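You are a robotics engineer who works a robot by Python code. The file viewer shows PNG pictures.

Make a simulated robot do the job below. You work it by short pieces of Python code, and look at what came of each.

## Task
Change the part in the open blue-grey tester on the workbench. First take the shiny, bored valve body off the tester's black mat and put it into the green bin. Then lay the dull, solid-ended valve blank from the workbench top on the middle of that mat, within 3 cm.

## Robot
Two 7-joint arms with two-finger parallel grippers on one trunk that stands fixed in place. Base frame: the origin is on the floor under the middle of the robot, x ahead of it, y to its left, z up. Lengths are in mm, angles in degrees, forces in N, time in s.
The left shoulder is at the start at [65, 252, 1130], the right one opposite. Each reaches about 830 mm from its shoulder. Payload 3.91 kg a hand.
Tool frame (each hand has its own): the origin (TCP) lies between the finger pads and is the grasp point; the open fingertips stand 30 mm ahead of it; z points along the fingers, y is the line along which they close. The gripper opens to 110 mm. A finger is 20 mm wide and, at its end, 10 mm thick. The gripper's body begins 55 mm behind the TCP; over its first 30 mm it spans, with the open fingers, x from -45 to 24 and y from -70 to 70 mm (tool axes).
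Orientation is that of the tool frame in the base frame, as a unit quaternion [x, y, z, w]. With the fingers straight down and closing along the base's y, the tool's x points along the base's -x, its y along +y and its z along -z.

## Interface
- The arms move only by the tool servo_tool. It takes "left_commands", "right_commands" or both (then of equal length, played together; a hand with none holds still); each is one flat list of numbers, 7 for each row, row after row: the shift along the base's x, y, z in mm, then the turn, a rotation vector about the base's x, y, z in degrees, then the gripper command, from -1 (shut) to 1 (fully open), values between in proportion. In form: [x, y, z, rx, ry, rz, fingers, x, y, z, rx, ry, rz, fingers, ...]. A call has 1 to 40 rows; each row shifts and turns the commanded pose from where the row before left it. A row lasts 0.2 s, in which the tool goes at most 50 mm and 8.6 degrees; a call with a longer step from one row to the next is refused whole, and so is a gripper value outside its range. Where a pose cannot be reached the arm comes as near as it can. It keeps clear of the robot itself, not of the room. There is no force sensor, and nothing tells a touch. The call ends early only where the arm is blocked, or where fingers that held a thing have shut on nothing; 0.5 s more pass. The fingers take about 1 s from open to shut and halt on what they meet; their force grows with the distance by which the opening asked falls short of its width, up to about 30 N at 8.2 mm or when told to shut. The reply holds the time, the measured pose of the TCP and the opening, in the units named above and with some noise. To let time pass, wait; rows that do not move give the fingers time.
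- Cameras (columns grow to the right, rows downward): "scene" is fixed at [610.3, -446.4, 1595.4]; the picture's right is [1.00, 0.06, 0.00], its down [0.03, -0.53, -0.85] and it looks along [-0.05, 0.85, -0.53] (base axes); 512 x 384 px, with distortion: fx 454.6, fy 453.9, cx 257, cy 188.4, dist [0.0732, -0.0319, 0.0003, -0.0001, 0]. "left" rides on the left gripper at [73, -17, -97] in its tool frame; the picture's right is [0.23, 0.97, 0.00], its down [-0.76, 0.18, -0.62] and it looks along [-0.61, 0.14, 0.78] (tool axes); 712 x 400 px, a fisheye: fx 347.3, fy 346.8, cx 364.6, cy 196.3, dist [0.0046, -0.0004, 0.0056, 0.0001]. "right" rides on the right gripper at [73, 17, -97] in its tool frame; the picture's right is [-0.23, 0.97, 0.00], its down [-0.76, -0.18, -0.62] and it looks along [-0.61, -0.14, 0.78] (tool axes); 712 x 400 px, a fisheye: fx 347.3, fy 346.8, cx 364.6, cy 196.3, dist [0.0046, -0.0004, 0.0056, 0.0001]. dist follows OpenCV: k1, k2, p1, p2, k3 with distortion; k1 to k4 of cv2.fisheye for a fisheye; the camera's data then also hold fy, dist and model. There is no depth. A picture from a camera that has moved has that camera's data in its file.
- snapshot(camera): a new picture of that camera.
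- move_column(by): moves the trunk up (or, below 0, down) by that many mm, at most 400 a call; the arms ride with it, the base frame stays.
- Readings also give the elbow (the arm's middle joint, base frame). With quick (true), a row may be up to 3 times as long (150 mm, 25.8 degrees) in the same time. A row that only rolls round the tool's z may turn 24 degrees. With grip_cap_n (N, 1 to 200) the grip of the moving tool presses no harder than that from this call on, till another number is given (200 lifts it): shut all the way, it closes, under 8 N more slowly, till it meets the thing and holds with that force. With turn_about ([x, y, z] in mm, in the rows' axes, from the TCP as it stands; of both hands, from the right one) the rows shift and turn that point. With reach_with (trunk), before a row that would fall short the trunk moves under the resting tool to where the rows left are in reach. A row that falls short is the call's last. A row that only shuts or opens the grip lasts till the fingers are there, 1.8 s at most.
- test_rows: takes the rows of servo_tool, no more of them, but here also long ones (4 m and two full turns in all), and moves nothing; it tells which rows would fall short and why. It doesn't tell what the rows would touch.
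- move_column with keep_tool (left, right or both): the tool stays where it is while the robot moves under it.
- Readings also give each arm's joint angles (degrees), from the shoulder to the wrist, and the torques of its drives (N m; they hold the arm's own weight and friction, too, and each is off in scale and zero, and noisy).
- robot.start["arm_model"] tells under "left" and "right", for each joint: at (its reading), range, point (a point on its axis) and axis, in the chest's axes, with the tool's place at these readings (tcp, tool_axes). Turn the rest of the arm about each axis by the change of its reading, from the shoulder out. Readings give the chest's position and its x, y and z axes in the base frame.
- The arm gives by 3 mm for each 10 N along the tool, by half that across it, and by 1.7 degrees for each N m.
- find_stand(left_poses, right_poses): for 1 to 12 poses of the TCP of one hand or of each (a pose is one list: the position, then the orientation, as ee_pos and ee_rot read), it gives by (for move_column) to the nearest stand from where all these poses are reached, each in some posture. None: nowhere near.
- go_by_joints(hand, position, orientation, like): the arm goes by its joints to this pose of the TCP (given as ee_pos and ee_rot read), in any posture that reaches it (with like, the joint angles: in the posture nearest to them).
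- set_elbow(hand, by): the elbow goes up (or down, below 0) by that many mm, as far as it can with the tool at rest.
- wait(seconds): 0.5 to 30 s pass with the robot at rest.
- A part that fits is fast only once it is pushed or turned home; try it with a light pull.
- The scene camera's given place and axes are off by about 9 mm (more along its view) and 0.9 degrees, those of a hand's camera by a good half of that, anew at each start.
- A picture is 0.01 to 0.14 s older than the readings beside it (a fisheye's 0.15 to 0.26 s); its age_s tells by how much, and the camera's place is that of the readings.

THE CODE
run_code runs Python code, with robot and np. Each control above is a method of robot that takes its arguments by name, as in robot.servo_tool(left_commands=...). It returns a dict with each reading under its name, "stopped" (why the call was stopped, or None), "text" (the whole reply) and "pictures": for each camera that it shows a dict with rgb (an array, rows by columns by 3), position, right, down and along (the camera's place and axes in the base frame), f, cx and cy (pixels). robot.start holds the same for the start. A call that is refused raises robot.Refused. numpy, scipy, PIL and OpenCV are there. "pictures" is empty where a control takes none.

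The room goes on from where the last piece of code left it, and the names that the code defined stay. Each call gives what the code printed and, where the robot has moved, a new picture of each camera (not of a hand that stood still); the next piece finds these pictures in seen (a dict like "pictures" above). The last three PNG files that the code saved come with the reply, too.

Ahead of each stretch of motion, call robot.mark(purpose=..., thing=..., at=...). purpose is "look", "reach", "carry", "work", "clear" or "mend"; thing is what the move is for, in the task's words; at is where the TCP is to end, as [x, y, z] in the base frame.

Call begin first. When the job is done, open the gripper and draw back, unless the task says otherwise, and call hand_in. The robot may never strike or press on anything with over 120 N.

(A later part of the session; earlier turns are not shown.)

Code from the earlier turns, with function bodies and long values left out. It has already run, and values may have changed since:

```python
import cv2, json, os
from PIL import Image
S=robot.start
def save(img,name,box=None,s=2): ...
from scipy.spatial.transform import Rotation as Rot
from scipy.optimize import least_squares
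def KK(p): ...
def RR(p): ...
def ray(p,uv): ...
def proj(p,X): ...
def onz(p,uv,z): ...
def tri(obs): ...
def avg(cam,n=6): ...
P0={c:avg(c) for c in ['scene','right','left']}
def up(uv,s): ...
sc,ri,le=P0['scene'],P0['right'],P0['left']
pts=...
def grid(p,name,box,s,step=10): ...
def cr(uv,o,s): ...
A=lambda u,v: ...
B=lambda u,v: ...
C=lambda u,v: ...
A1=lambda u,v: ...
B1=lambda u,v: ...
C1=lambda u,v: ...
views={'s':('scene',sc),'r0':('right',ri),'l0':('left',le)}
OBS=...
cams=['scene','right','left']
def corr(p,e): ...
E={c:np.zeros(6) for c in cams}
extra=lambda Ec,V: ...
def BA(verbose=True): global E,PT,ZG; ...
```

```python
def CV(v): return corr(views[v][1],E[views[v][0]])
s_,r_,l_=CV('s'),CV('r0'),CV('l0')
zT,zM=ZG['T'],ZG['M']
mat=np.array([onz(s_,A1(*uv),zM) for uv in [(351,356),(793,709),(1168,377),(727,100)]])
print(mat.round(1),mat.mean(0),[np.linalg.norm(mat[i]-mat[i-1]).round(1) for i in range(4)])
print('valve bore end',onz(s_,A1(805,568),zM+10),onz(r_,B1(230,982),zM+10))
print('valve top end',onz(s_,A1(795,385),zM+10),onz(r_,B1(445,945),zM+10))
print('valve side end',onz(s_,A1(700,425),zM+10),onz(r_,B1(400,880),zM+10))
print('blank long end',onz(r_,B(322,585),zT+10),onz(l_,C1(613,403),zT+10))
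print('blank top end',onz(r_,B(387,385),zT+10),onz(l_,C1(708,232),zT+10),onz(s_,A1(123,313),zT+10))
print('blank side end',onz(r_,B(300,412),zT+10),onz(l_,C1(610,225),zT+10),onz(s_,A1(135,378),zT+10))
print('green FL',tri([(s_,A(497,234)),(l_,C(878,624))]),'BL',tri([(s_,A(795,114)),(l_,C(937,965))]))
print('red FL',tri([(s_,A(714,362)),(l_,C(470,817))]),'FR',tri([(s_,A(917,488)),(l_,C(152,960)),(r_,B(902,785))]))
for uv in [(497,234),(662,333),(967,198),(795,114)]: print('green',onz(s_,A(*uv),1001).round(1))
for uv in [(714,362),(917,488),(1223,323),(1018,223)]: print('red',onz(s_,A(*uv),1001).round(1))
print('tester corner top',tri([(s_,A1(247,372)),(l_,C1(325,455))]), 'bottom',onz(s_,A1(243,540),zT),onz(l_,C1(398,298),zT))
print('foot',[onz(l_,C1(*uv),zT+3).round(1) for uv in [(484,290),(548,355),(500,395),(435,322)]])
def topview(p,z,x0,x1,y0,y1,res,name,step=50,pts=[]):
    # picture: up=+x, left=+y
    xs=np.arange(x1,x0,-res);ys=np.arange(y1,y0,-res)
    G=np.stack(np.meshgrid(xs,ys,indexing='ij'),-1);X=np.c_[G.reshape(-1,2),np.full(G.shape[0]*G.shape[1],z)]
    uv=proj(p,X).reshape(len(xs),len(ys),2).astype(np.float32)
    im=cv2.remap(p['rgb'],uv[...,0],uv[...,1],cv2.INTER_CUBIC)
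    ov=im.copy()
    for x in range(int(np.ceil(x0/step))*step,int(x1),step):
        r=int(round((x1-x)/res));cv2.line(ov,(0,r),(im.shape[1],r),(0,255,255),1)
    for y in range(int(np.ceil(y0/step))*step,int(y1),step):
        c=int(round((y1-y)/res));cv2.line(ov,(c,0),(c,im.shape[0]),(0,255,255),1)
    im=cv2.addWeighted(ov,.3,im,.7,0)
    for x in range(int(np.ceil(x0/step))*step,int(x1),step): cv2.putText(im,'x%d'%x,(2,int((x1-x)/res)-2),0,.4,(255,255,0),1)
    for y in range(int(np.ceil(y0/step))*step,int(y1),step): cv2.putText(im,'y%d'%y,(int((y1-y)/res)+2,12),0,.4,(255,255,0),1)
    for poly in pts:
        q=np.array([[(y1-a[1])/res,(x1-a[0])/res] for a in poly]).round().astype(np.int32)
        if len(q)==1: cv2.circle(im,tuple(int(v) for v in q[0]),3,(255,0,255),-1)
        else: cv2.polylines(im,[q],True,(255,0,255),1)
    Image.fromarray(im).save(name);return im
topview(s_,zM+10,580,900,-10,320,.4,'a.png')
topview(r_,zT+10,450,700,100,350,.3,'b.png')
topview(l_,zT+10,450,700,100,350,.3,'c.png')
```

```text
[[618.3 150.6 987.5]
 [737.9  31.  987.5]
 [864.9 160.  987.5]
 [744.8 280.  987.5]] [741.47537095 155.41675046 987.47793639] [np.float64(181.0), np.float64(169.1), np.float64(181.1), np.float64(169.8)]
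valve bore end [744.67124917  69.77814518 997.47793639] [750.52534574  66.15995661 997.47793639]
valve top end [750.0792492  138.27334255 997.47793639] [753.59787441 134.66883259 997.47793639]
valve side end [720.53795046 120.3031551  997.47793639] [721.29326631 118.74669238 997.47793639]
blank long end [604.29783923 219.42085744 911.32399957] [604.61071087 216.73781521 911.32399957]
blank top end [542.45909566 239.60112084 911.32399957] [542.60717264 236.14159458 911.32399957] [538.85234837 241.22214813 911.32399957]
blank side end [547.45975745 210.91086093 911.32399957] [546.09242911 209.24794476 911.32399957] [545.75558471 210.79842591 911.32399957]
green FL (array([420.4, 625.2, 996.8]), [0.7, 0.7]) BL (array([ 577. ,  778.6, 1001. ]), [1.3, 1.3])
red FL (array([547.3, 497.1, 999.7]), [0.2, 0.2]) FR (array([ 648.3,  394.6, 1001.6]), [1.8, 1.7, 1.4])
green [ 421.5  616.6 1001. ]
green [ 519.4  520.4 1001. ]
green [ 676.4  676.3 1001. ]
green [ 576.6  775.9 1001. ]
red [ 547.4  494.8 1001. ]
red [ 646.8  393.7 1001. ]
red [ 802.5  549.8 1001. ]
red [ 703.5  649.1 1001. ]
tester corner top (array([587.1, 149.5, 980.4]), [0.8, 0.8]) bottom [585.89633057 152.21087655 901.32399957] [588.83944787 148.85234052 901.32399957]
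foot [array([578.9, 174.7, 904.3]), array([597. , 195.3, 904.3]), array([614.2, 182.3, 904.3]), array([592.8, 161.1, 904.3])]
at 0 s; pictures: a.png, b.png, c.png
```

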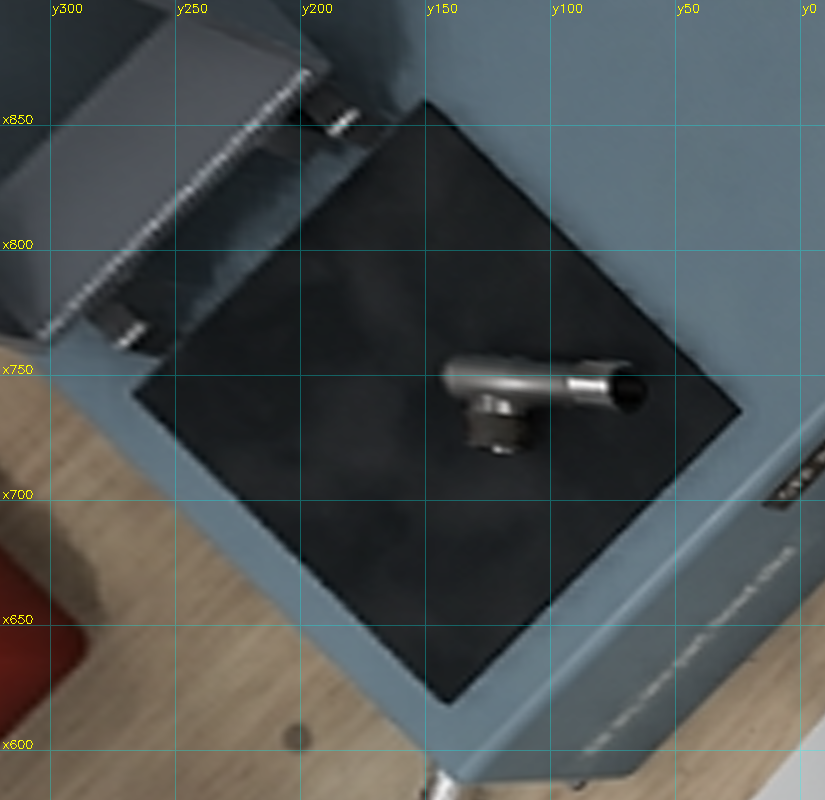

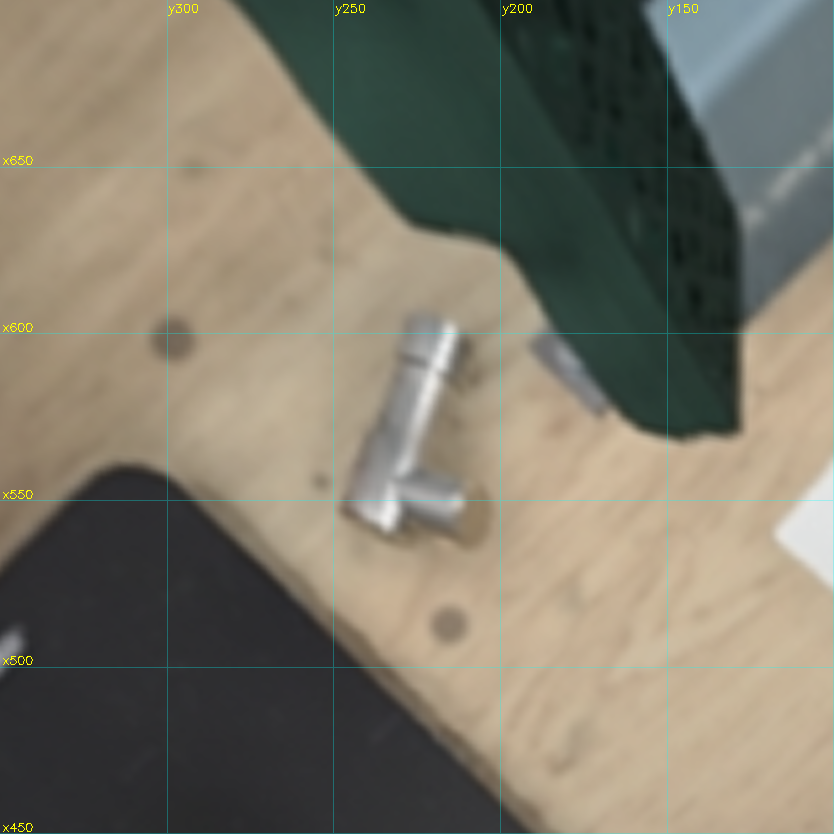

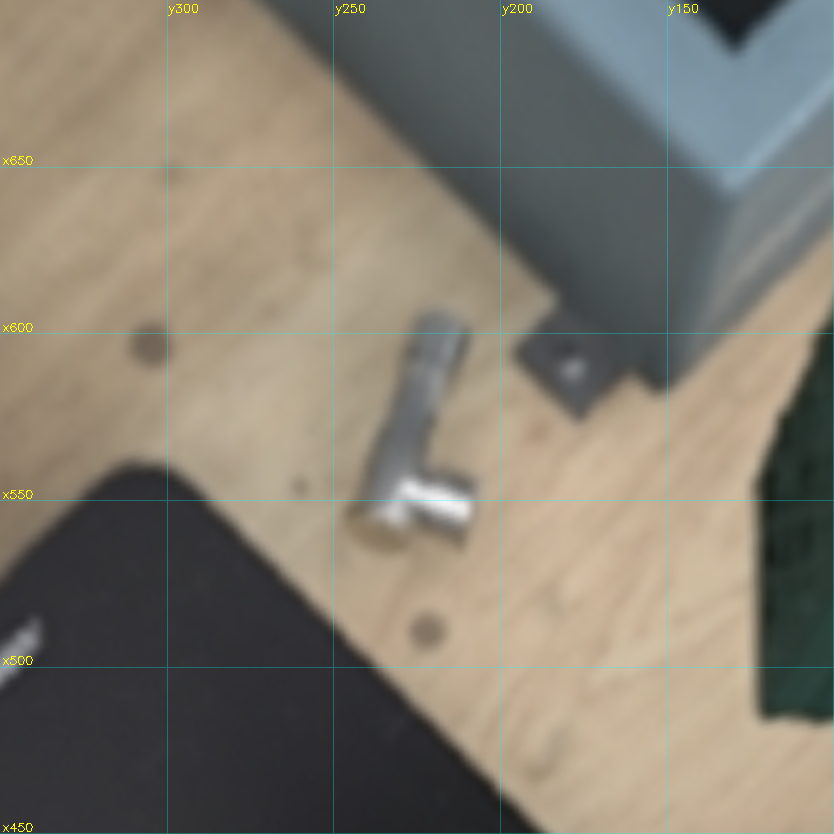

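```python
U=np.array([1,1,0])/2**.5; W=np.array([1,-1,0])/2**.5
def onplane(p,uv,n,c):
    o,d=ray(p,uv);return o+d*(c-o@n)/(d@n)
print('mat u',mat@U,'w',mat@W)
for nm,uv,w in [('lid BL',(1045,708),330),('lid TL',(1078,488),330),('lid TLback',(1135,463),330),('lid BR',(1252,835),499),('lid TR',(1315,598),499),('lid TRback',(1370,565),499),('handleL',(1175,440),370),('handleR',(1308,490),460),('tower',(1125,415),309),('towerback',(1228,366),309)]:
    X=onplane(s_,up(uv,3),W,w);print(nm,X.round(),'u',(X@U).round())
R0=Rot.from_quat([0,1,0,0])
def ori(yaw,lean=0):
    # lean>0: fingers point toward tool +x (camera side rises)
    return Rot.from_euler('z',yaw,degrees=True)*R0*Rot.from_euler('y',lean,degrees=True)
def pose(p,R): return [float(v) for v in np.r_[p,R.as_quat()]]
print(ori(162,15).as_matrix().round(2))
for ln in (0,10,15):
    ps=[pose([748,98,1020],ori(86,ln)),pose([748,98,1120],ori(86,ln)),pose([540,640,1090],ori(135,ln)),pose([540,640,937],ori(135,ln)),pose([573,228,934],ori(162,15)),pose([573,228,1070],ori(162,15)),pose([741,155,1020],ori(162,15))]
    print(ln,robot.find_stand(left_poses=ps)['text'])
    for p in ps: print('   ',np.round(p[:3]),robot.find_stand(left_poses=[p])['text'])
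```

```text
mat u [543.65372435 543.72591963 724.77581591 724.63854429] w [330.71749872 499.83960299 498.43350209 328.63349509]
lid BL [ 759.  292. 1007.] u 743.0
lid TL [ 759.  293. 1180.] u 744.0
lid TLback [ 801.  334. 1176.] u 803.0
lid BR [ 861.  156. 1027.] u 719.0
lid TR [ 861.  156. 1196.] u 719.0
lid TRback [ 902.  196. 1192.] u 776.0
handleL [ 811.  287. 1218.] u 776.0
handleR [ 867.  217. 1226.] u 767.0
tower [ 795.  358. 1199.] u 815.0
towerback [ 878.  441. 1198.] u 933.0
[[ 0.92 -0.31  0.25]
 [-0.3  -0.95 -0.08]
 [ 0.26  0.   -0.97]]
0 by: None
    [ 748.   98. 1020.] by: None
    [ 748.   98. 1120.] by: None
    [ 540.  640. 1090.] by: None
    [540. 640. 937.] by: -100.0
    [573. 228. 934.] by: 0.0
    [ 573.  228. 1070.] by: 0.0
    [ 741.  155. 1020.] by: None
10 by: None
    [ 748.   98. 1020.] by: None
    [ 748.   98. 1120.] by: None
    [ 540.  640. 1090.] by: None
    [540. 640. 937.] by: -100.0
    [573. 228. 934.] by: 0.0
    [ 573.  228. 1070.] by: 0.0
    [ 741.  155. 1020.] by: None
15 by: None
    [ 748.   98. 1020.] by: None
    [ 748.   98. 1120.] by: None
    [ 540.  640. 1090.] by: None
    [540. 640. 937.] by: -100.0
    [573. 228. 934.] by: 0.0
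    [ 573.  228. 1070.] by: 0.0
    [ 741.  155. 1020.] by: None
at 0 s; pictures: scene
```

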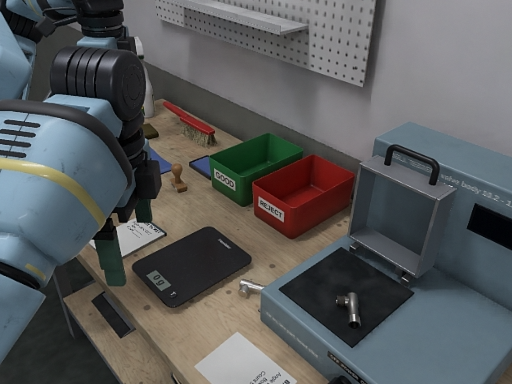

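```python
AM=S['arm_model']
def chestT(r): return np.array(r['chest position']),np.array(r['chest axes']).T
def fk(q,hand='left',ch=None):
    m=AM[hand];R=np.eye(3);t=np.zeros(3);pts=[]
    for i in range(7):
        p=np.array(m['point'][i]);pts.append(R@p+t)
        a=np.array(m['axis'][i]);a=a/np.linalg.norm(a)
        Ri=Rot.from_rotvec(a*np.radians(q[i]-m['at'][i])).as_matrix()
        t=t+R@(p-Ri@p);R=R@Ri
    tcp=R@np.array(m['tcp'])+t;Rt=R@np.array(m['tool_axes']).T
    c,Rc=ch if ch else chestT(S)
    return Rc@tcp+c,Rc@Rt,np.array(pts)@Rc.T+c
q0=np.array(S['left_joint angles'])
print(fk(q0))
for q4 in (2,10,15,20,30,40):
    q=q0.copy();q[3]=q4;p=fk(q)[2];print(q4,np.linalg.norm(p[5]-p[1]))
def leaned(yaw,lean,az):
    # fingers lean toward azimuth az
    ax=np.array([np.sin(np.radians(az)),-np.cos(np.radians(az)),0])
    return Rot.from_rotvec(ax*np.radians(lean))*ori(yaw)
print(leaned(90,30,0).as_matrix().round(2))
for nm,p,yaw,az in [('valve',np.array([748,98,992]),86,-4),('valve',np.array([748,98,992]),86,-15),('valve up',np.array([748,98,1060]),86,-4),('mat',np.array([741,155,992]),162,-8),('bin hi',np.array([540,640,1030]),135,45),('bin lo',np.array([540,640,908]),135,45)]:
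    out=[]
    for ln in (0,5,10,15,20,25,30,35,40):
        R=leaned(yaw,ln,az);tcp=p-30*R.as_matrix()[:,2]
        out.append((ln,robot.find_stand(left_poses=[pose(tcp,R)])['by']))
    print(nm,az,out)
```

```text
(array([ 325.03727448,  283.60828487, 1304.35896081]), array([[-1.00000882e+00, -5.06184048e-04, -8.73350819e-04],
       [-5.30191378e-04,  9.99999614e-01, -8.48299798e-04],
       [ 8.73822469e-04, -8.46228873e-04, -1.00000849e+00]]), array([[  64.5216    ,  181.904     , 1130.698     ],
       [  64.5076    ,  251.904     , 1130.698     ],
       [  66.17463704,  318.45610491, 1205.09884216],
       [  92.88605363,  458.90372573, 1391.45107659],
       [ 170.85948711,  413.9968635 , 1441.10826296],
       [ 325.20634392,  283.75052468, 1494.44910219],
       [ 325.14043473,  283.70931418, 1439.39030606]]))
2 640.9130042846747
10 642.7662049748557
15 642.3366719828284
20 640.6863216253377
30 633.7380905758336
40 621.9745912684336
[[-0.   -0.87  0.5 ]
 [-1.    0.    0.  ]
 [-0.   -0.5  -0.87]]
valve -4 [(0, None), (5, None), (10, None), (15, None), (20, None), (25, None), (30, 0.0), (35, 0.0), (40, 0.0)]
valve -15 [(0, None), (5, None), (10, None), (15, None), (20, None), (25, 0.0), (30, 0.0), (35, 0.0), (40, 0.0)]
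valve up -4 [(0, None), (5, None), (10, None), (15, None), (20, None), (25, None), (30, 0.0), (35, 0.0), (40, 0.0)]
mat -8 [(0, None), (5, None), (10, None), (15, None), (20, None), (25, 0.0), (30, 0.0), (35, 0.0), (40, 0.0)]
bin hi 45 [(0, None), (5, 0.0), (10, 0.0), (15, 0.0), (20, 0.0), (25, 0.0), (30, 0.0), (35, 0.0), (40, 0.0)]
bin lo 45 [(0, -100.0), (5, 0.0), (10, 0.0), (15, -100.0), (20, -100.0), (25, -100.0), (30, 0.0), (35, 0.0), (40, 0.0)]
at 0 s; pictures: scene
```

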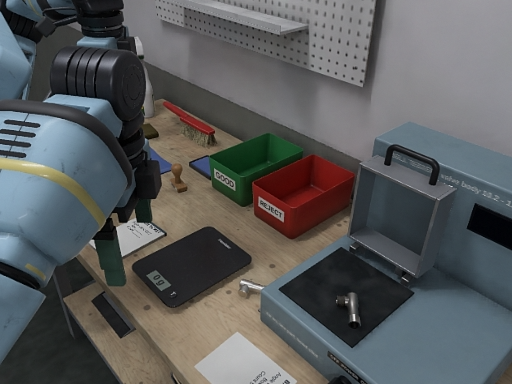

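```python
from scipy.interpolate import CubicSpline, PchipInterpolator
from scipy.spatial.transform import Slerp, RotationSpline
def gcmd(w): return float(np.clip(w/55.-1,-1,1))
def path(wps,vmax=40,wmax=7.5,nmin=3):
    # wps: list of (pos,Rot,opening); smooth rows with ease in and out
    P=np.array([w[0] for w in wps],float);Rs=Rot.concatenate([w[1] for w in wps]);G=[w[2] for w in wps]
    seg=[max(np.linalg.norm(P[i+1]-P[i])/vmax,np.degrees((Rs[i+1]*Rs[i].inv()).magnitude())/wmax,.2) for i in range(len(P)-1)]
    T=np.r_[0,np.cumsum(seg)];fp=PchipInterpolator(T,P);fr=Slerp(T,Rs)
    n=max(nmin,int(np.ceil(T[-1]+1.5)))
    while True:
        v=np.minimum(1,np.minimum(np.arange(n)+1,n-np.arange(n))/2.5);t=np.r_[0,np.cumsum(v)]/v.sum()*T[-1];t=np.clip(t,0,T[-1])
        p=fp(t);r=fr(t);g=np.interp(t,T,G)
        rows=np.array([np.r_[p[i+1]-p[i],np.degrees((r[i+1]*r[i].inv()).as_rotvec()),gcmd(g[i+1])] for i in range(n)])
        if np.linalg.norm(rows[:,:3],axis=1).max()<49 and np.linalg.norm(rows[:,3:6],axis=1).max()<8.5: return rows
        n+=1
flat=lambda rows:[float(v) for v in np.ravel(rows)]
def longrows(wps):
    return np.array([np.r_[np.array(b[0])-a[0],np.degrees((b[1]*a[1].inv()).as_rotvec()),gcmd(b[2])] for a,b in zip(wps[:-1],wps[1:])])
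def zax(R): return R.as_matrix()[:,2]
cur=(np.array(S['left_ee_pos']),Rot.from_quat(S['left_ee_rot']),110)
Rv=ori(-3,-32); tipv=np.array([751,103,zM+8]); gv=tipv-30*zax(Rv)
pre=gv-70*zax(Rv)+[0,0,10]
Rb=ori(135,0); binp=np.array([535,628,938.])
Rk=ori(162,30); gk=np.array([578,227,zT+7])-30*zax(Rk); gm=np.array([746,153,zM+7])-30*zax(Rk)
wp=[cur,(pre,Rv,110),(gv,Rv,110),(gv+[-25,5,60],Rv,70),(np.array([600,270,1100]),ori(55,-12),70),(binp+[0,0,140],Rb,70),(binp,Rb,70),(binp+[0,0,130],Rb,70),(np.array([510,380,1060]),ori(150,18),60),(gk-70*zax(Rk),Rk,50),(gk,Rk,50),(gk+[0,0,140],Rk,20),(gm+[0,0,40],Rk,20),(gm,Rk,20)]
print(gv,pre,gk,gm)
print(robot.test_rows(left_commands=flat(longrows(wp)))['text'])
def drawfingers(p,tcp,R,w,s=3,box=None,name='a.png',more=[]):
    box=box or (0,0,p['rgb'].shape[1],p['rgb'].shape[0])
    im=Image.fromarray(p['rgb']).crop(box); im=np.array(im.resize((im.width*s,im.height*s),Image.BICUBIC))
    im=(255*(im/255.)**.7).astype(np.uint8)
    tp=lambda X:((proj(p,X)-box[:2]+.5)*s-.5).round().astype(np.int32)
    for sg in (-1,1):
        L=np.array([[10,sg*w/2,-30],[10,sg*w/2,0],[10,sg*w/2,30],[-10,sg*w/2,30],[-10,sg*w/2,0],[-10,sg*w/2,-30]])
        cv2.polylines(im,[tp(R.apply(L)+tcp)],False,(255,0,255),1)
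        cv2.polylines(im,[tp(R.apply([[10,sg*w/2,30],[10,sg*(w/2+10),30],[-10,sg*(w/2+10),30],[-10,sg*w/2,30]])+tcp)],False,(255,255,0),1)
    for m in more: cv2.polylines(im,[tp(np.array(m))],False,(0,255,255),1)
    Image.fromarray(im).save(name)
drawfingers(l_,cur[0],cur[1],110.2,3,(130,60,630,300),'a.png')
drawfingers(le,cur[0],cur[1],110.2,3,(130,60,630,300),'b.png')
drawfingers(s_,np.array(S['right_ee_pos']),Rot.from_quat(S['right_ee_rot']),110,7,(70,170,190,300),'c.png')
print(cur[1].inv().apply(le['position']-cur[0]))
```

```text
[ 735.12420915  103.83201494 1020.91937928] [ 698.08069717  105.77338314 1090.28274601] [563.73415226 231.63525492 934.30476168] [ 731.73415226  157.63525492 1020.45869851]
left hand would fall short: row 1, 2, 3, 4, 12, 13 (row 1: joint 2 at its end (1 is at the shoulder); short by 152.0 mm and 11.0 degrees; another posture of the arm reaches the last pose; with reach_with the robot looks for a place from which the rows are in reach)
[ 75.1        -16.900966   -99.53400097]
at 0 s; pictures: scene, a.png, b.png, c.png
```

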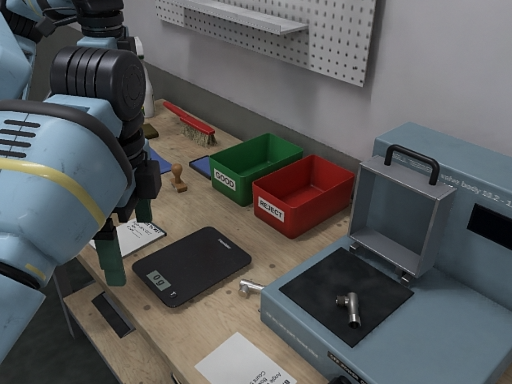

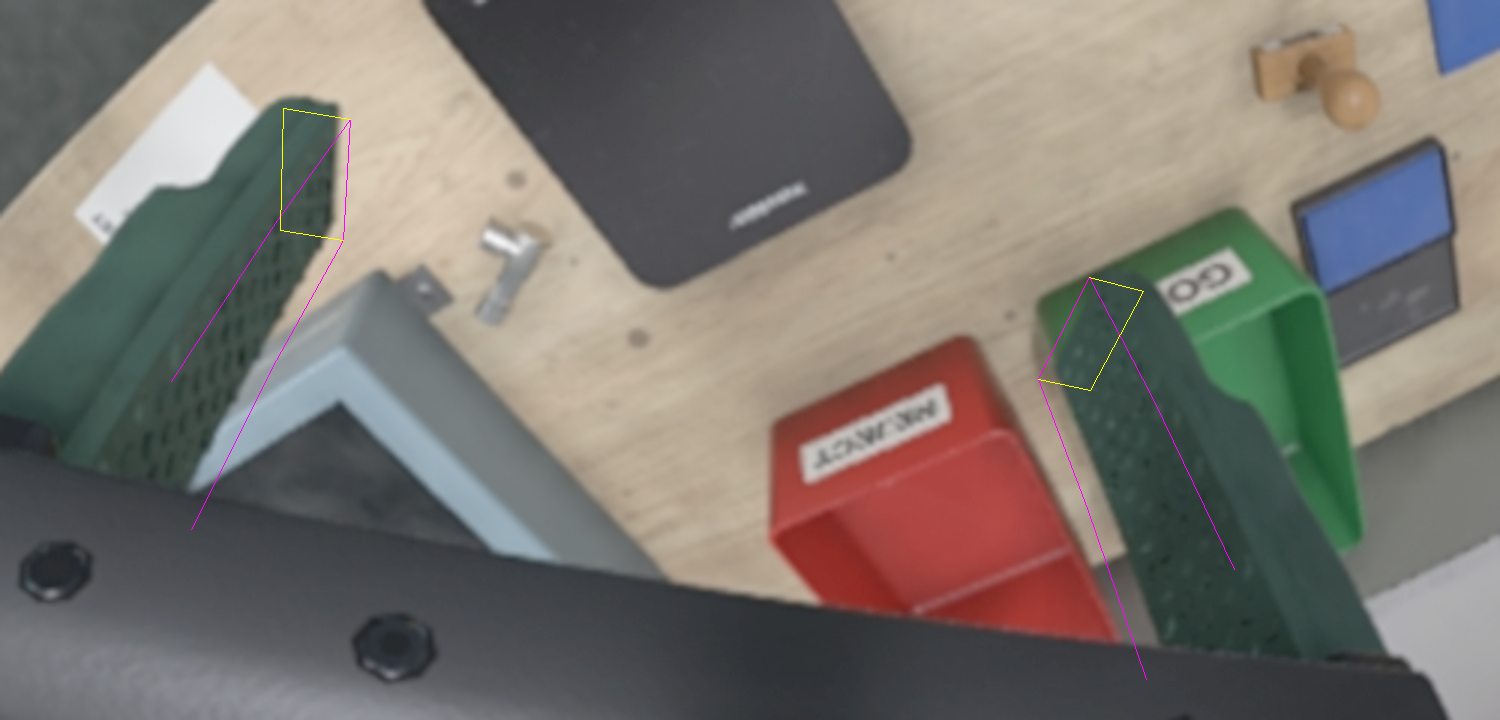

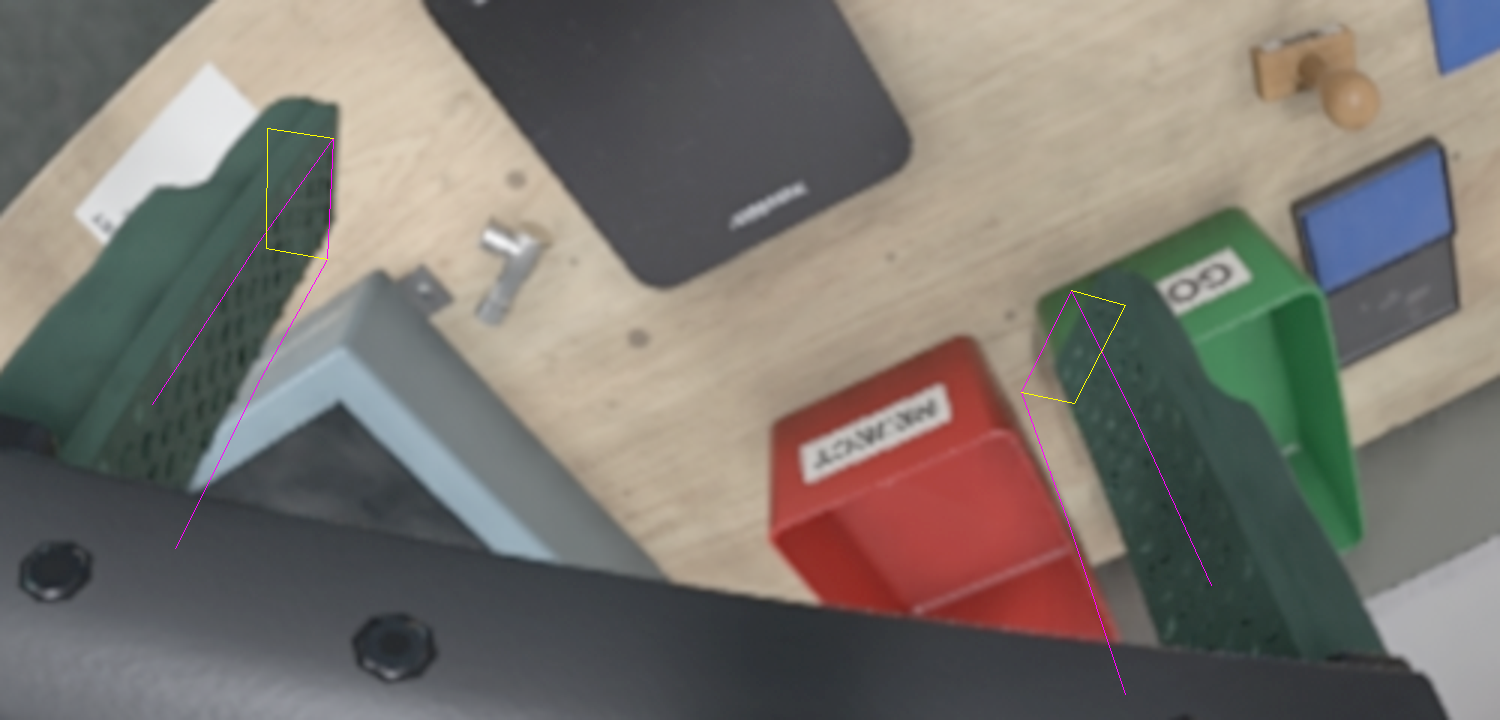

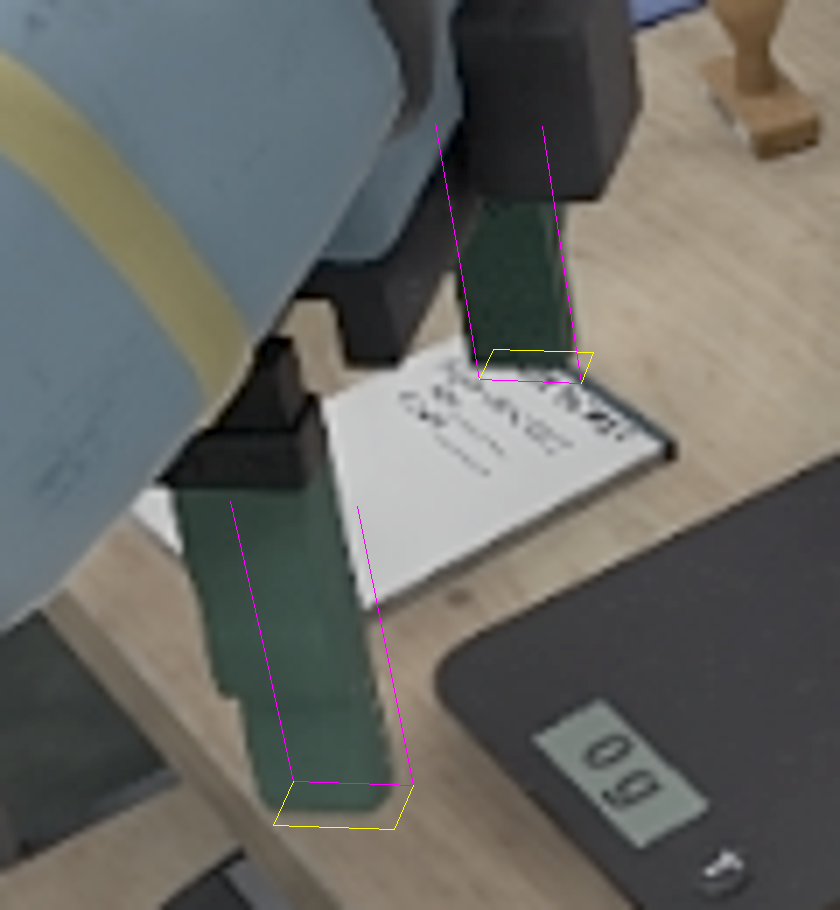

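```python
rng=np.array(AM['left']['range'])
def ikall(p,R,n=80,seed=0,hand='left'):
    rs=np.random.default_rng(seed);sol=[];Rm=R.as_matrix()
    def f(q):
        t,Rt,_=fk(q,hand);return np.r_[t-p,200*(Rt-Rm).ravel()]
    for _ in range(n):
        q=rs.uniform(rng[:,0]+1,rng[:,1]-1)
        s=least_squares(f,q,bounds=(rng[:,0],rng[:,1]),max_nfev=30)
        if s.cost<.5: sol.append(s.x)
    return sol
def show(sol,k=8):
    sol=sorted(sol,key=lambda q:-np.min(np.minimum(q-rng[:,0],rng[:,1]-q)[[0,1,2,4,5,6]]))
    seen_={}
    for q in sol:
        key=(q[1]>90,q[5]>0,int(q[2]//60))
        if key in seen_: continue
        seen_[key]=1
        print('   ',q.round(),'elbow',fk(q)[2][3].round(),'margin',np.min(np.minimum(q-rng[:,0],rng[:,1]-q)).round())
import time
t0=time.time()
for nm,p,R in [('valve-3',gv,Rv),('valve177',gv,ori(177,32)),('bin135',binp,ori(135,0)),('bin-45',binp,ori(-45,0)),('blank162',gk,Rk),('blank-18',gk,ori(-18,-30)),('mat162',gm,Rk),('mat-18',gm,ori(-18,-30))]:
    print(nm);show(ikall(p,R,n=20))
print(time.time()-t0)
print('bench back',[ (onz(l_,up(uv,2),zT)@U).round() for uv in [(1170,413),(1400,305)]],'front',[(onz(l_,up(uv,2),zT)@U).round() for uv in [(300,230),(500,35)]])
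```

```text
valve-3
    [ 125.   13.  -95.   58. -104.   67. -135.] elbow [ 392.  300. 1172.] margin 36.0
    [114.  12. -71.  58.  56. -78.  40.] elbow [ 396.  294. 1119.] margin 35.0
    [108.  10. -59.  58.  46. -83.  36.] elbow [ 395.  283. 1094.] margin 32.0
    [ 139.    9. -125.   58.  103.  -52.   45.] elbow [ 381.  277. 1235.] margin 22.0
valve177
    [ 118.   13.  -80.   58. -116.   74.   42.] elbow [ 395.  299. 1139.] margin 36.0
    [ 115.   13.  -75.   58.   60.  -77. -139.] elbow [ 396.  297. 1127.] margin 33.0
    [ 106.    8.  -53.   58.   41.  -86. -146.] elbow [ 394.  274. 1081.] margin 26.0
    [ 144.    4. -139.   58.  -62.   45.   42.] elbow [ 373.  255. 1258.] margin 8.0
    [ 95. -21.  10.  58. 159.  91.   1.] elbow [ 364.  137. 1036.] margin 2.0
bin135
    [ 124.   15.  103.   52.   76.   83. -110.] elbow [ 378.  364. 1160.] margin 32.0
    [ 132.   62. -119.   52.  106.  -82.  122.] elbow [ 244.  532. 1163.] margin 28.0
    [-33. 127.  22.  52. -47.  71. -64.] elbow [ 262.  509. 1210.] margin 20.0
    [-31. 133.   7.  52. 148. -66. 110.] elbow [ 277.  491. 1227.] margin 14.0
    [  91.   57.  -36.   52. -122.  105.  -61.] elbow [ 252.  520. 1066.] margin 10.0
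    [ 143.   57. -144.   52.  -58.   75.  -61.] elbow [ 253.  520. 1193.] margin 3.0
bin-45
    [ 132.   17.  118.   52. -122.  -75. -106.] elbow [ 368.  377. 1193.] margin 29.0
    [-39. 122.  41.  52. -62.  76. 120.] elbow [ 251.  524. 1187.] margin 25.0
    [ 136.   60. -127.   52.  -70.   80.  121.] elbow [ 246.  529. 1172.] margin 20.0
    [ 106.   62.  -68.   52. -101.   95.  123.] elbow [ 242.  534. 1105.] margin 20.0
    [-32. 129.  18.  52. 137. -69. -66.] elbow [ 266.  505. 1215.] margin 18.0
    [108.  15.  73.  52. 109.  99.  71.] elbow [ 376.  367. 1089.] margin 16.0
    [  93.   58.  -39.   52.   61. -104.  -60.] elbow [ 251.  523. 1070.] margin 11.0
    [  92.   57.  -37.   52. -121.  104.  119.] elbow [ 252.  521. 1067.] margin 11.0
    [ 142.   26.  142.   52. -153.  -65.  -95.] elbow [ 339.  413. 1232.] margin 5.0
blank162
    [ 112.   54.  -89.  112. -114.   65.   44.] elbow [ 283.  504. 1112.] margin 32.0
    [  99.   53.  -72.  112.   62.  -73. -140.] elbow [ 280.  500. 1069.] margin 32.0
    [  82.   47.  -50.  112. -125.   85.   33.] elbow [ 276.  479. 1005.] margin 30.0
    [  82.   47.  -50.  112.   55.  -85. -147.] elbow [ 275.  478. 1004.] margin 25.0
    [ -46.  129.   63.  112. -109.   52.   51.] elbow [ 289.  494. 1184.] margin 18.0
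    [ 65. -23.  21. 112. 162. 114. -41.] elbow [275. 132. 901.] margin 0.0
blank-18
    [ 93.  51. -65. 112.  60. -77.  38.] elbow [ 278.  495. 1048.] margin 32.0
    [ 107.   54.  -83.  112. -116.   68. -137.] elbow [ 282.  503. 1095.] margin 32.0
    [ 82.  46. -49. 112.  55. -85.  33.] elbow [ 275.  477. 1003.] margin 30.0
    [ -37.  133.   51.  112. -106.   45. -126.] elbow [ 292.  480. 1220.] margin 14.0
mat162
    [ 112.   21.  -68.   61. -114.   76.   19.] elbow [ 385.  344. 1114.] margin 39.0
    [ 111.   20.  -66.   61.   64.  -78. -162.] elbow [ 386.  342. 1108.] margin 10.0
    [ 145.   12. -141.   61.  -49.   42.   13.] elbow [ 367.  305. 1263.] margin 6.0
    [ 96. -19.  23.  61. -20. -96. 156.] elbow [ 371.  153. 1041.] margin 4.0
    [ 97. -22.  28.  61. 155.  94. -27.] elbow [ 369.  141. 1048.] margin 1.0
    [ 94.  -5.  -4.  61.   8. -97. 172.] elbow [ 380.  221. 1025.] margin 0.0
mat-18
    [110.  20. -62.  61.  61. -79.  18.] elbow [ 386.  338. 1101.] margin 36.0
    [106.  17. -53.  61.  54. -83.  15.] elbow [ 386.  328. 1083.] margin 32.0
    [ 130.   22. -104.   61.  -86.   59. -158.] elbow [ 378.  349. 1192.] margin 14.0
    [ 146.   11. -144.   61.  135.  -41.   11.] elbow [ 366.  299. 1267.] margin 3.0
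3.4528238773345947
bench back [np.float64(986.0), np.float64(1011.0)] front [np.float64(350.0), np.float64(341.0)]
at 0 s; pictures: none, as the robot has not moved
```

```python
def iknear(p,R,q,ch=None):
    Rm=R.as_matrix();q=np.array(q,float)
    f=lambda x:np.r_[fk(x,'left',ch)[0]-p,200*(fk(x,'left',ch)[1]-Rm).ravel(),.02*(x-q)]
    return least_squares(f,np.clip(q,rng[:,0]+.1,rng[:,1]-.1),bounds=(rng[:,0],rng[:,1])).x
Rv=ori(-3,-30); gv=tipv-30*zax(Rv); pre=gv-75*zax(Rv)
for like in ([125,13,-95,58,-104,67,-135],[115,15,-75,70,-120,75,-140]):
    q1=iknear(pre,Rv,like);print(q1.round(1),pre)
    a,b=fk(q0)[0],fk(q1)[0];d=(b-a)/np.linalg.norm(b-a)
    for s in np.linspace(0,1,11):
        t,R,pp=fk(q0+(q1-q0)*s);e=t-a
        print(round(s,1),'tcp',t.round(),'z',R[:,2].round(2),'wrist',pp[5].round(),'elbow',pp[3].round(),'dev',np.linalg.norm(e-d*(e@d)).round(),'u',(t@U).round(),'w',(t@W).round())
```

```text
[ 131.6   17.1  -92.9   65.8  -99.9   75.9 -132.5] [ 698.57194943  105.7476377  1086.41060379]
0.0 tcp [ 325.  284. 1304.] z [-0. -0. -1.] wrist [ 325.  284. 1494.] elbow [  93.  459. 1391.] dev 0.0 u 430.0 w 29.0
0.1 tcp [ 340.  381. 1305.] z [ 0.17 -0.18 -0.97] wrist [ 309.  414. 1489.] elbow [  57.  513. 1340.] dev 95.0 u 510.0 w -29.0
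0.2 tcp [ 356.  464. 1272.] z [ 0.29 -0.32 -0.9 ] wrist [ 300.  524. 1443.] elbow [  44.  553. 1274.] dev 184.0 u 580.0 w -77.0
0.3 tcp [ 385.  517. 1213.] z [ 0.36 -0.43 -0.83] wrist [ 316.  599. 1370.] elbow [  56.  577. 1205.] dev 258.0 u 638.0 w -94.0
0.4 tcp [ 432.  529. 1144.] z [ 0.38 -0.52 -0.77] wrist [ 360.  627. 1290.] elbow [  92.  585. 1144.] dev 305.0 u 679.0 w -68.0
0.5 tcp [ 493.  497. 1083.] z [ 0.35 -0.57 -0.74] wrist [ 427.  606. 1224.] elbow [ 147.  574. 1100.] dev 314.0 u 700.0 w -3.0
0.6 tcp [ 556.  431. 1042.] z [ 0.29 -0.59 -0.75] wrist [ 502.  543. 1186.] elbow [ 212.  547. 1078.] dev 284.0 u 698.0 w 89.0
0.7 tcp [ 611.  344. 1025.] z [ 0.24 -0.54 -0.81] wrist [ 565.  447. 1178.] elbow [ 277.  505. 1083.] dev 225.0 u 675.0 w 189.0
0.8 tcp [ 651.  253. 1028.] z [ 0.24 -0.42 -0.87] wrist [ 605.  333. 1194.] elbow [ 332.  451. 1110.] dev 152.0 u 640.0 w 281.0
0.9 tcp [ 679.  172. 1048.] z [ 0.33 -0.24 -0.91] wrist [ 616.  217. 1222.] elbow [ 368.  389. 1155.] dev 76.0 u 602.0 w 358.0
1.0 tcp [ 699.  106. 1086.] z [ 0.5  -0.03 -0.87] wrist [ 604.  111. 1251.] elbow [ 382.  321. 1209.] dev 0.0 u 569.0 w 419.0
[ 120.9   15.9  -73.1   65.8 -115.7   86.4 -136. ] [ 698.57194943  105.7476377  1086.41060379]
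0.0 tcp [ 325.  284. 1304.] z [-0. -0. -1.] wrist [ 325.  284. 1494.] elbow [  93.  459. 1391.] dev 0.0 u 430.0 w 29.0
0.1 tcp [ 340.  381. 1306.] z [ 0.17 -0.15 -0.97] wrist [ 309.  409. 1492.] elbow [  61.  512. 1340.] dev 95.0 u 510.0 w -29.0
0.2 tcp [ 355.  467. 1276.] z [ 0.29 -0.26 -0.92] wrist [ 300.  516. 1451.] elbow [  48.  553. 1275.] dev 185.0 u 581.0 w -79.0
0.3 tcp [ 381.  525. 1219.] z [ 0.36 -0.35 -0.86] wrist [ 312.  592. 1383.] elbow [  59.  577. 1207.] dev 262.0 u 641.0 w -102.0
0.4 tcp [ 424.  546. 1150.] z [ 0.38 -0.43 -0.82] wrist [ 351.  627. 1306.] elbow [  92.  585. 1143.] dev 316.0 u 686.0 w -86.0
0.5 tcp [ 482.  525. 1087.] z [ 0.36 -0.48 -0.8 ] wrist [ 414.  616. 1239.] elbow [ 144.  574. 1094.] dev 335.0 u 712.0 w -30.0
0.6 tcp [ 546.  468. 1041.] z [ 0.31 -0.5  -0.81] wrist [ 487.  562. 1195.] elbow [ 207.  547. 1066.] dev 316.0 u 717.0 w 55.0
0.7 tcp [ 606.  386. 1020.] z [ 0.27 -0.46 -0.85] wrist [ 554.  473. 1181.] elbow [ 271.  505. 1060.] dev 263.0 u 701.0 w 156.0
0.8 tcp [ 652.  291. 1022.] z [ 0.27 -0.36 -0.89] wrist [ 601.  359. 1192.] elbow [ 329.  450. 1078.] dev 186.0 u 667.0 w 255.0
0.9 tcp [ 683.  195. 1046.] z [ 0.34 -0.2  -0.92] wrist [ 618.  234. 1220.] elbow [ 370.  385. 1113.] dev 96.0 u 621.0 w 345.0
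1.0 tcp [ 699.  106. 1086.] z [ 0.5  -0.03 -0.87] wrist [ 604.  111. 1251.] elbow [ 391.  315. 1160.] dev 0.0 u 569.0 w 419.0
at 0 s; pictures: none, as the robot has not moved
```

```python
from scipy.optimize import minimize
def sim(q1,n=13):
    F=[fk(q0+(q1-q0)*s) for s in np.linspace(0,1,n)]
    T=np.array([f[0] for f in F]);Rs=Rot.from_matrix([f[1] for f in F])
    d=T[-1]-T[0];s=np.clip((T-T[0])@d/(d@d),0,1);dev=np.linalg.norm(T-T[0]-s[:,None]*d,axis=1)
    return F,T,Rs,dev
def cost(q1):
    F,T,Rs,dev=sim(q1)
    L=np.linalg.norm(np.diff(T,axis=0),axis=1).sum()+np.linalg.norm(pre-T[-1])
    Aang=np.degrees((Rs[1:]*Rs[:-1].inv()).magnitude().sum()+(Rv*Rs[-1].inv()).magnitude())
    return L+3*Aang+.5*max(0,dev.max()-160)**2+.5*max(0,1140-T[:,2].min())**2+.5*max(0,T[-1,2]-T[:,2].min()-15)**2
res={}
for q2max in (75,60,45):
    bd=[(60,150),(0,q2max),(-130,130),(30,138),(-150,150),(0,110),(-160,160)]
    r=minimize(cost,np.array([100,q2max-1,-50,110,-100,90,-140.]),bounds=bd,method='L-BFGS-B',options={'maxiter':80})
    res[q2max]=r.x;F,T,Rs,dev=sim(r.x,9)
    print(q2max,r.fun,r.x.round())
    for f,dv in zip(F,dev): print('  ',f[0].round(),f[1][:,2].round(2),f[1][:,1].round(2),'wr',f[2][5].round(),'el',f[2][3].round(),dv.round())
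print(np.linalg.norm(pre-cur[0]))
```

```text
75 813.5770484362527 [  60.   75.   19.  138.  -81.  110. -134.]
   [ 325.  284. 1304.] [-0. -0. -1.] [-0.  1. -0.] wr [ 325.  284. 1494.] el [  93.  459. 1391.] 0.0
   [ 317.  325. 1289.] [ 0.05 -0.   -1.  ] [-0.03  1.   -0.  ] wr [ 307.  326. 1478.] el [  76.  494. 1361.] 31.0
   [ 311.  359. 1268.] [ 0.1  -0.01 -0.99] [-0.05  1.   -0.01] wr [ 291.  360. 1457.] el [  65.  523. 1325.] 53.0
   [ 308.  384. 1243.] [ 0.16 -0.01 -0.99] [-0.06  1.   -0.02] wr [ 278.  386. 1431.] el [  59.  548. 1286.] 64.0
   [ 308.  399. 1218.] [ 0.21 -0.02 -0.98] [-0.05  1.   -0.04] wr [ 267.  403. 1403.] el [  60.  567. 1243.] 66.0
   [ 313.  405. 1192.] [ 0.28 -0.04 -0.96] [-0.03  1.   -0.05] wr [ 260.  412. 1375.] el [  68.  579. 1200.] 60.0
   [ 320.  402. 1170.] [ 0.35 -0.05 -0.94] [ 0.    1.   -0.06] wr [ 254.  413. 1348.] el [  82.  584. 1157.] 45.0
   [ 331.  391. 1152.] [ 0.43 -0.08 -0.9 ] [ 0.04  1.   -0.07] wr [ 249.  406. 1324.] el [ 103.  583. 1117.] 25.0
   [ 342.  373. 1140.] [ 0.51 -0.11 -0.85] [ 0.09  0.99 -0.07] wr [ 245.  394. 1302.] el [ 130.  576. 1081.] 0.0
60 881.1136611517551 [  60.   60.   23.  138.  -86.  110. -136.]
   [ 325.  284. 1304.] [-0. -0. -1.] [-0.  1. -0.] wr [ 325.  284. 1494.] el [  93.  459. 1391.] 0.0
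   [ 318.  330. 1288.] [ 0.07 -0.03 -1.  ] [-0.03  1.   -0.03] wr [ 305.  335. 1478.] el [  76.  501. 1353.] 39.0
   [ 313.  367. 1265.] [ 0.13 -0.05 -0.99] [-0.03  1.   -0.06] wr [ 288.  377. 1453.] el [  66.  535. 1308.] 67.0
   [ 313.  392. 1237.] [ 0.2  -0.08 -0.98] [-0.03  1.   -0.09] wr [ 274.  408. 1423.] el [  64.  561. 1257.] 82.0
   [ 317.  405. 1209.] [ 0.28 -0.12 -0.95] [-0.01  0.99 -0.13] wr [ 265.  428. 1390.] el [  70.  578. 1203.] 84.0
   [ 326.  407. 1183.] [ 0.35 -0.16 -0.92] [ 0.02  0.99 -0.16] wr [ 259.  437. 1358.] el [  85.  585. 1150.] 75.0
   [ 338.  398. 1161.] [ 0.44 -0.2  -0.88] [ 0.07  0.98 -0.19] wr [ 255.  436. 1328.] el [ 108.  582. 1099.] 56.0
   [ 352.  379. 1146.] [ 0.52 -0.25 -0.82] [ 0.12  0.97 -0.22] wr [ 253.  426. 1301.] el [ 137.  569. 1053.] 31.0
   [ 366.  353. 1140.] [ 0.6  -0.3  -0.74] [ 0.18  0.95 -0.24] wr [ 251.  410. 1280.] el [ 172.  546. 1014.] 0.0
45 958.4646364926936 [  60.   45.   27.  138.  -95.  110. -142.]
   [ 325.  284. 1304.] [-0. -0. -1.] [-0.  1. -0.] wr [ 325.  284. 1494.] el [  93.  459. 1391.] 0.0
   [ 320.  336. 1287.] [ 0.09 -0.04 -1.  ] [-0.01  1.   -0.05] wr [ 303.  345. 1476.] el [  77.  508. 1345.] 47.0
   [ 318.  377. 1261.] [ 0.17 -0.09 -0.98] [-0.01  1.   -0.09] wr [ 285.  394. 1448.] el [  68.  546. 1289.] 80.0
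   [ 321.  403. 1231.] [ 0.26 -0.14 -0.96] [ 0.01  0.99 -0.14] wr [ 271.  429. 1412.] el [  70.  572. 1227.] 98.0
   [ 330.  415. 1200.] [ 0.35 -0.19 -0.92] [ 0.05  0.98 -0.19] wr [ 263.  451. 1374.] el [  81.  584. 1163.] 101.0
   [ 344.  414. 1172.] [ 0.44 -0.25 -0.86] [ 0.09  0.97 -0.23] wr [ 259.  460. 1336.] el [ 103.  582. 1100.] 90.0
   [ 361.  399. 1151.] [ 0.53 -0.3  -0.79] [ 0.14  0.95 -0.27] wr [ 259.  457. 1301.] el [ 133.  567. 1042.] 67.0
   [ 378.  374. 1141.] [ 0.62 -0.36 -0.69] [ 0.2   0.93 -0.31] wr [ 260.  444. 1273.] el [169. 538. 993.] 36.0
   [ 393.  342. 1141.] [ 0.7  -0.43 -0.58] [ 0.27  0.9  -0.34] wr [ 261.  423. 1251.] el [209. 497. 955.] 0.0
465.6950154473675
at 0 s; pictures: none, as the robot has not moved
```

```python
print('bottle',onz(s_,up((447,345),3),zT))
out=[]
for x in (380,420,460,500):
  for y in (240,280,320,360):
    for z in (1150,1190,1230):
      for like in ([70,55,0,130,-95,110,-140],[90,55,-25,125,-100,100,-140],[115,55,-50,125,-100,100,-140]):
        q1=iknear(np.array([x,y,z]),Rv,like)
        if np.linalg.norm(fk(q1)[0]-[x,y,z])>1 or q1[1]>72: continue
        F,T,Rs,dev=sim(q1)
        L=np.linalg.norm(np.diff(T,axis=0),axis=1).sum()+np.linalg.norm(pre-T[-1]);Aang=np.degrees((Rs[1:]*Rs[:-1].inv()).magnitude().sum())
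        out.append((round(L+2*Aang),round(L),round(Aang),round(dev.max()),round(T[:,2].min()),(x,y,z),q1.round().tolist(),F[-1][2][3].round().tolist()))
out.sort()
for o in out[:14]: print(o)
print()
for o in [o for o in out if o[5][0]>=460][:8]: print(o)
```

```text
bottle [ 119.58823569 1096.56731533  901.32399957]
(830, 748, 41, 116, 1148, (380, 360, 1150), [89.0, 70.0, -13.0, 134.0, -88.0, 115.0, -131.0], [185.0, 562.0, 1100.0])
(856, 761, 47, 141, 1144, (380, 320, 1150), [101.0, 66.0, -26.0, 136.0, -87.0, 115.0, -122.0], [215.0, 550.0, 1116.0])
(856, 761, 47, 141, 1144, (380, 320, 1150), [101.0, 66.0, -26.0, 136.0, -87.0, 115.0, -122.0], [215.0, 550.0, 1116.0])
(857, 768, 44, 140, 1145, (420, 360, 1150), [94.0, 67.0, -22.0, 127.0, -94.0, 113.0, -134.0], [206.0, 553.0, 1101.0])
(857, 769, 44, 140, 1145, (420, 360, 1150), [93.0, 65.0, -20.0, 127.0, -95.0, 115.0, -134.0], [211.0, 550.0, 1096.0])
(862, 768, 47, 126, 1180, (380, 360, 1190), [109.0, 71.0, -28.0, 128.0, -83.0, 115.0, -130.0], [187.0, 563.0, 1139.0])
(862, 768, 47, 126, 1180, (380, 360, 1190), [109.0, 71.0, -28.0, 128.0, -83.0, 115.0, -130.0], [187.0, 563.0, 1139.0])
(874, 775, 49, 161, 1139, (420, 320, 1150), [102.0, 62.0, -30.0, 130.0, -94.0, 115.0, -126.0], [236.0, 538.0, 1109.0])
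(874, 775, 49, 161, 1139, (420, 320, 1150), [102.0, 62.0, -30.0, 130.0, -94.0, 115.0, -126.0], [236.0, 538.0, 1109.0])
(880, 774, 53, 150, 1175, (380, 320, 1190), [117.0, 66.0, -37.0, 131.0, -82.0, 115.0, -122.0], [216.0, 549.0, 1154.0])
(880, 774, 53, 150, 1175, (380, 320, 1190), [117.0, 66.0, -37.0, 131.0, -82.0, 115.0, -122.0], [216.0, 549.0, 1154.0])
(885, 777, 54, 162, 1139, (380, 280, 1150), [111.0, 60.0, -37.0, 137.0, -87.0, 115.0, -113.0], [247.0, 532.0, 1133.0])
(885, 777, 54, 162, 1139, (380, 280, 1150), [111.0, 60.0, -37.0, 137.0, -87.0, 115.0, -113.0], [247.0, 532.0, 1133.0])
(885, 786, 49, 150, 1175, (420, 360, 1190), [109.0, 67.0, -32.0, 122.0, -90.0, 115.0, -134.0], [214.0, 551.0, 1135.0])

(887, 793, 47, 163, 1140, (460, 360, 1150), [97.0, 62.0, -26.0, 121.0, -100.0, 114.0, -138.0], [233.0, 538.0, 1096.0])
(887, 794, 46, 163, 1140, (460, 360, 1150), [96.0, 61.0, -24.0, 121.0, -101.0, 115.0, -139.0], [237.0, 535.0, 1092.0])
(896, 795, 51, 181, 1133, (460, 320, 1150), [102.0, 57.0, -32.0, 123.0, -100.0, 115.0, -131.0], [258.0, 523.0, 1103.0])
(896, 795, 51, 181, 1133, (460, 320, 1150), [102.0, 57.0, -32.0, 123.0, -100.0, 115.0, -131.0], [258.0, 523.0, 1103.0])
(905, 797, 54, 165, 1142, (460, 360, 1150), [113.0, 70.0, -48.0, 121.0, -94.0, 102.0, -137.0], [199.0, 558.0, 1140.0])
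(906, 792, 57, 181, 1136, (460, 320, 1150), [114.0, 64.0, -49.0, 123.0, -95.0, 105.0, -130.0], [230.0, 542.0, 1141.0])
(914, 802, 56, 198, 1128, (460, 280, 1150), [107.0, 53.0, -39.0, 124.0, -100.0, 115.0, -124.0], [282.0, 505.0, 1115.0])
(914, 802, 56, 198, 1128, (460, 280, 1150), [107.0, 53.0, -39.0, 124.0, -100.0, 115.0, -124.0], [282.0, 505.0, 1115.0])
at 0 s; pictures: none, as the robot has not moved
```

```python
p1=np.array([420,350,1160.]);R1=ori(-2,-20)
q1=iknear(p1,R1,[92,66,-25,122,-92,103,-138]);F,T,Rs,dev=sim(q1)
print(q1.round(),dev.max(),T[:,2].min(),F[-1][2][3])
assert dev.max()<170 and T[:,2].min()>1130
robot.mark(purpose='reach',thing='shiny, bored valve body',at=[float(v) for v in gv])
r=robot.go_by_joints(hand='left',position=p1.tolist(),orientation=R1.as_quat().tolist(),like=q1.tolist())
print(r['text'])
def now(r): return (np.array(r['left_ee_pos']),Rot.from_quat(r['left_ee_rot']),r['left_gripper_width'])
wp=[now(r),(pre,Rv,110),(gv,Rv,110),(gv+[-25,5,60],Rv,70),(np.array([600,270,1100]),ori(55,-12),70),(binp+[0,0,140],Rb,70),(binp,Rb,70),(binp+[0,0,130],Rb,70),(np.array([510,380,1060]),ori(150,18),60),(gk-70*zax(Rk),Rk,50),(gk,Rk,50),(gk+[0,0,140],Rk,20),(gm+[0,0,40],Rk,20),(gm,Rk,20)]
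print(robot.test_rows(left_commands=flat(longrows(wp)))['text'])
```

```text
[ 115.   67.  -45.  120.  -85.  115. -130.] 159.15604100697985 1149.544887574128 [ 216.84148472  548.94943146 1145.03413326]
t: 4.9
left_ee_pos: [418.7, 350.7, 1158.9]
left_ee_rot: [0.015, 0.985, -0.003, 0.174]
left_gripper_width: 110.4
left_joint angles: [143.9, 72.3, -79.4, 120.5, -79.1, 102.9, -132.0]
left_joint torques: [6.63, -6.11, 8.54, -2.0, -0.2, -0.18, 0.04]
left_elbow: [176.4, 561.3, 1190.7]
right_ee_pos: [431.1, -19.0, 1245.4]
right_ee_rot: [-0.001, 1.0, 0.0, 0.001]
right_gripper_width: 109.9
right_joint angles: [145.5, 10.2, -72.7, 79.5, -64.3, 114.9, -100.7]
right_joint torques: [13.93, 1.47, 7.59, -3.29, -0.02, 0.11, -0.04]
right_elbow: [352.8, -281.9, 1292.4]
trunk travel left (down, up): [-394.0, 121.0]
chest position: [46.7, -0.2, 1140.0]
chest axes: [[0.888, 0.0, -0.4598], [0.0, 1.0, 0.0001], [0.4598, 0.0, 0.888]]
every row is in reach
at 5 s; pictures: scene, left
```

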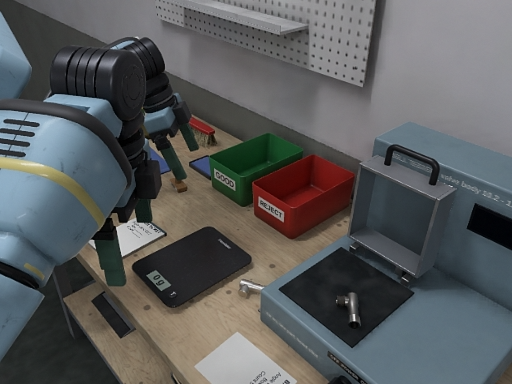

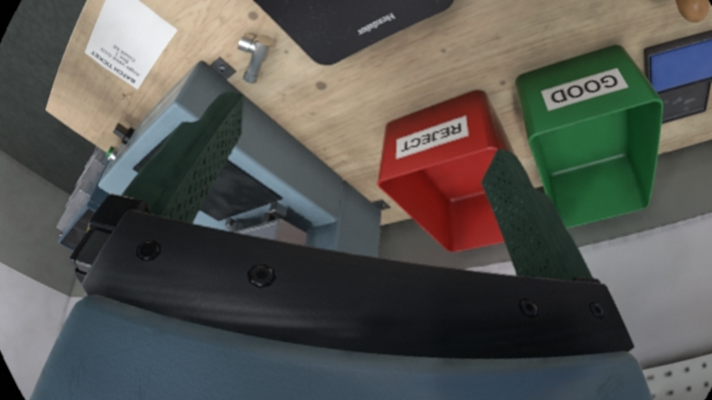

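```python
views['l1']=('left',avg('left',4)); sc1=avg('scene',4); st1=now(r)
c=now(r)
rows=path([(c[0],c[1],110),(np.array([575,205,1140.]),ori(-3,-27),110),(pre,Rv,110)])
print(len(rows),robot.test_rows(left_commands=flat(rows))['text'])
robot.mark(purpose='reach',thing='shiny, bored valve body',at=[float(v) for v in gv])
r=robot.servo_tool(left_commands=flat(rows));print(r['text'])
views['l2']=('left',avg('left',5)); sc2=avg('scene',5); st2=now(r)
save(views['l1'][1]['rgb'],'a.png',(40,0,400,250),4)
save(views['l1'][1]['rgb'],'b.png',(350,0,712,260),4)
save(views['l2'][1]['rgb'],'c.png',None,2)
```

```text
12 every row is in reach
t: 7.7
left_ee_pos: [697.8, 102.3, 1085.6]
left_ee_rot: [0.027, 0.966, -0.005, 0.257]
left_gripper_width: 110.4
left_joint angles: [129.2, 16.8, -88.3, 65.7, -103.5, 78.7, -133.0]
left_joint torques: [15.09, 0.82, 9.12, -0.49, -0.33, -0.4, 0.06]
left_elbow: [383.8, 317.5, 1197.0]
right_ee_pos: [431.2, -19.1, 1245.3]
right_ee_rot: [-0.001, 1.0, 0.0, 0.001]
right_gripper_width: 109.9
right_joint angles: [145.6, 10.2, -72.6, 79.4, -64.3, 115.0, -100.7]
right_joint torques: [14.05, 1.63, 7.69, -3.43, -0.04, 0.14, -0.06]
right_elbow: [356.1, -283.9, 1294.8]
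left joints allow a turn about the tool's z of: [40.0, -330.0]
trunk travel left (down, up): [-394.0, 121.0]
chest position: [47.0, -0.3, 1139.5]
chest axes: [[0.8876, 0.0001, -0.4607], [0.0, 1.0, 0.0001], [0.4607, -0.0001, 0.8876]]
at 8 s; pictures: scene, left, a.png, b.png, c.png
```

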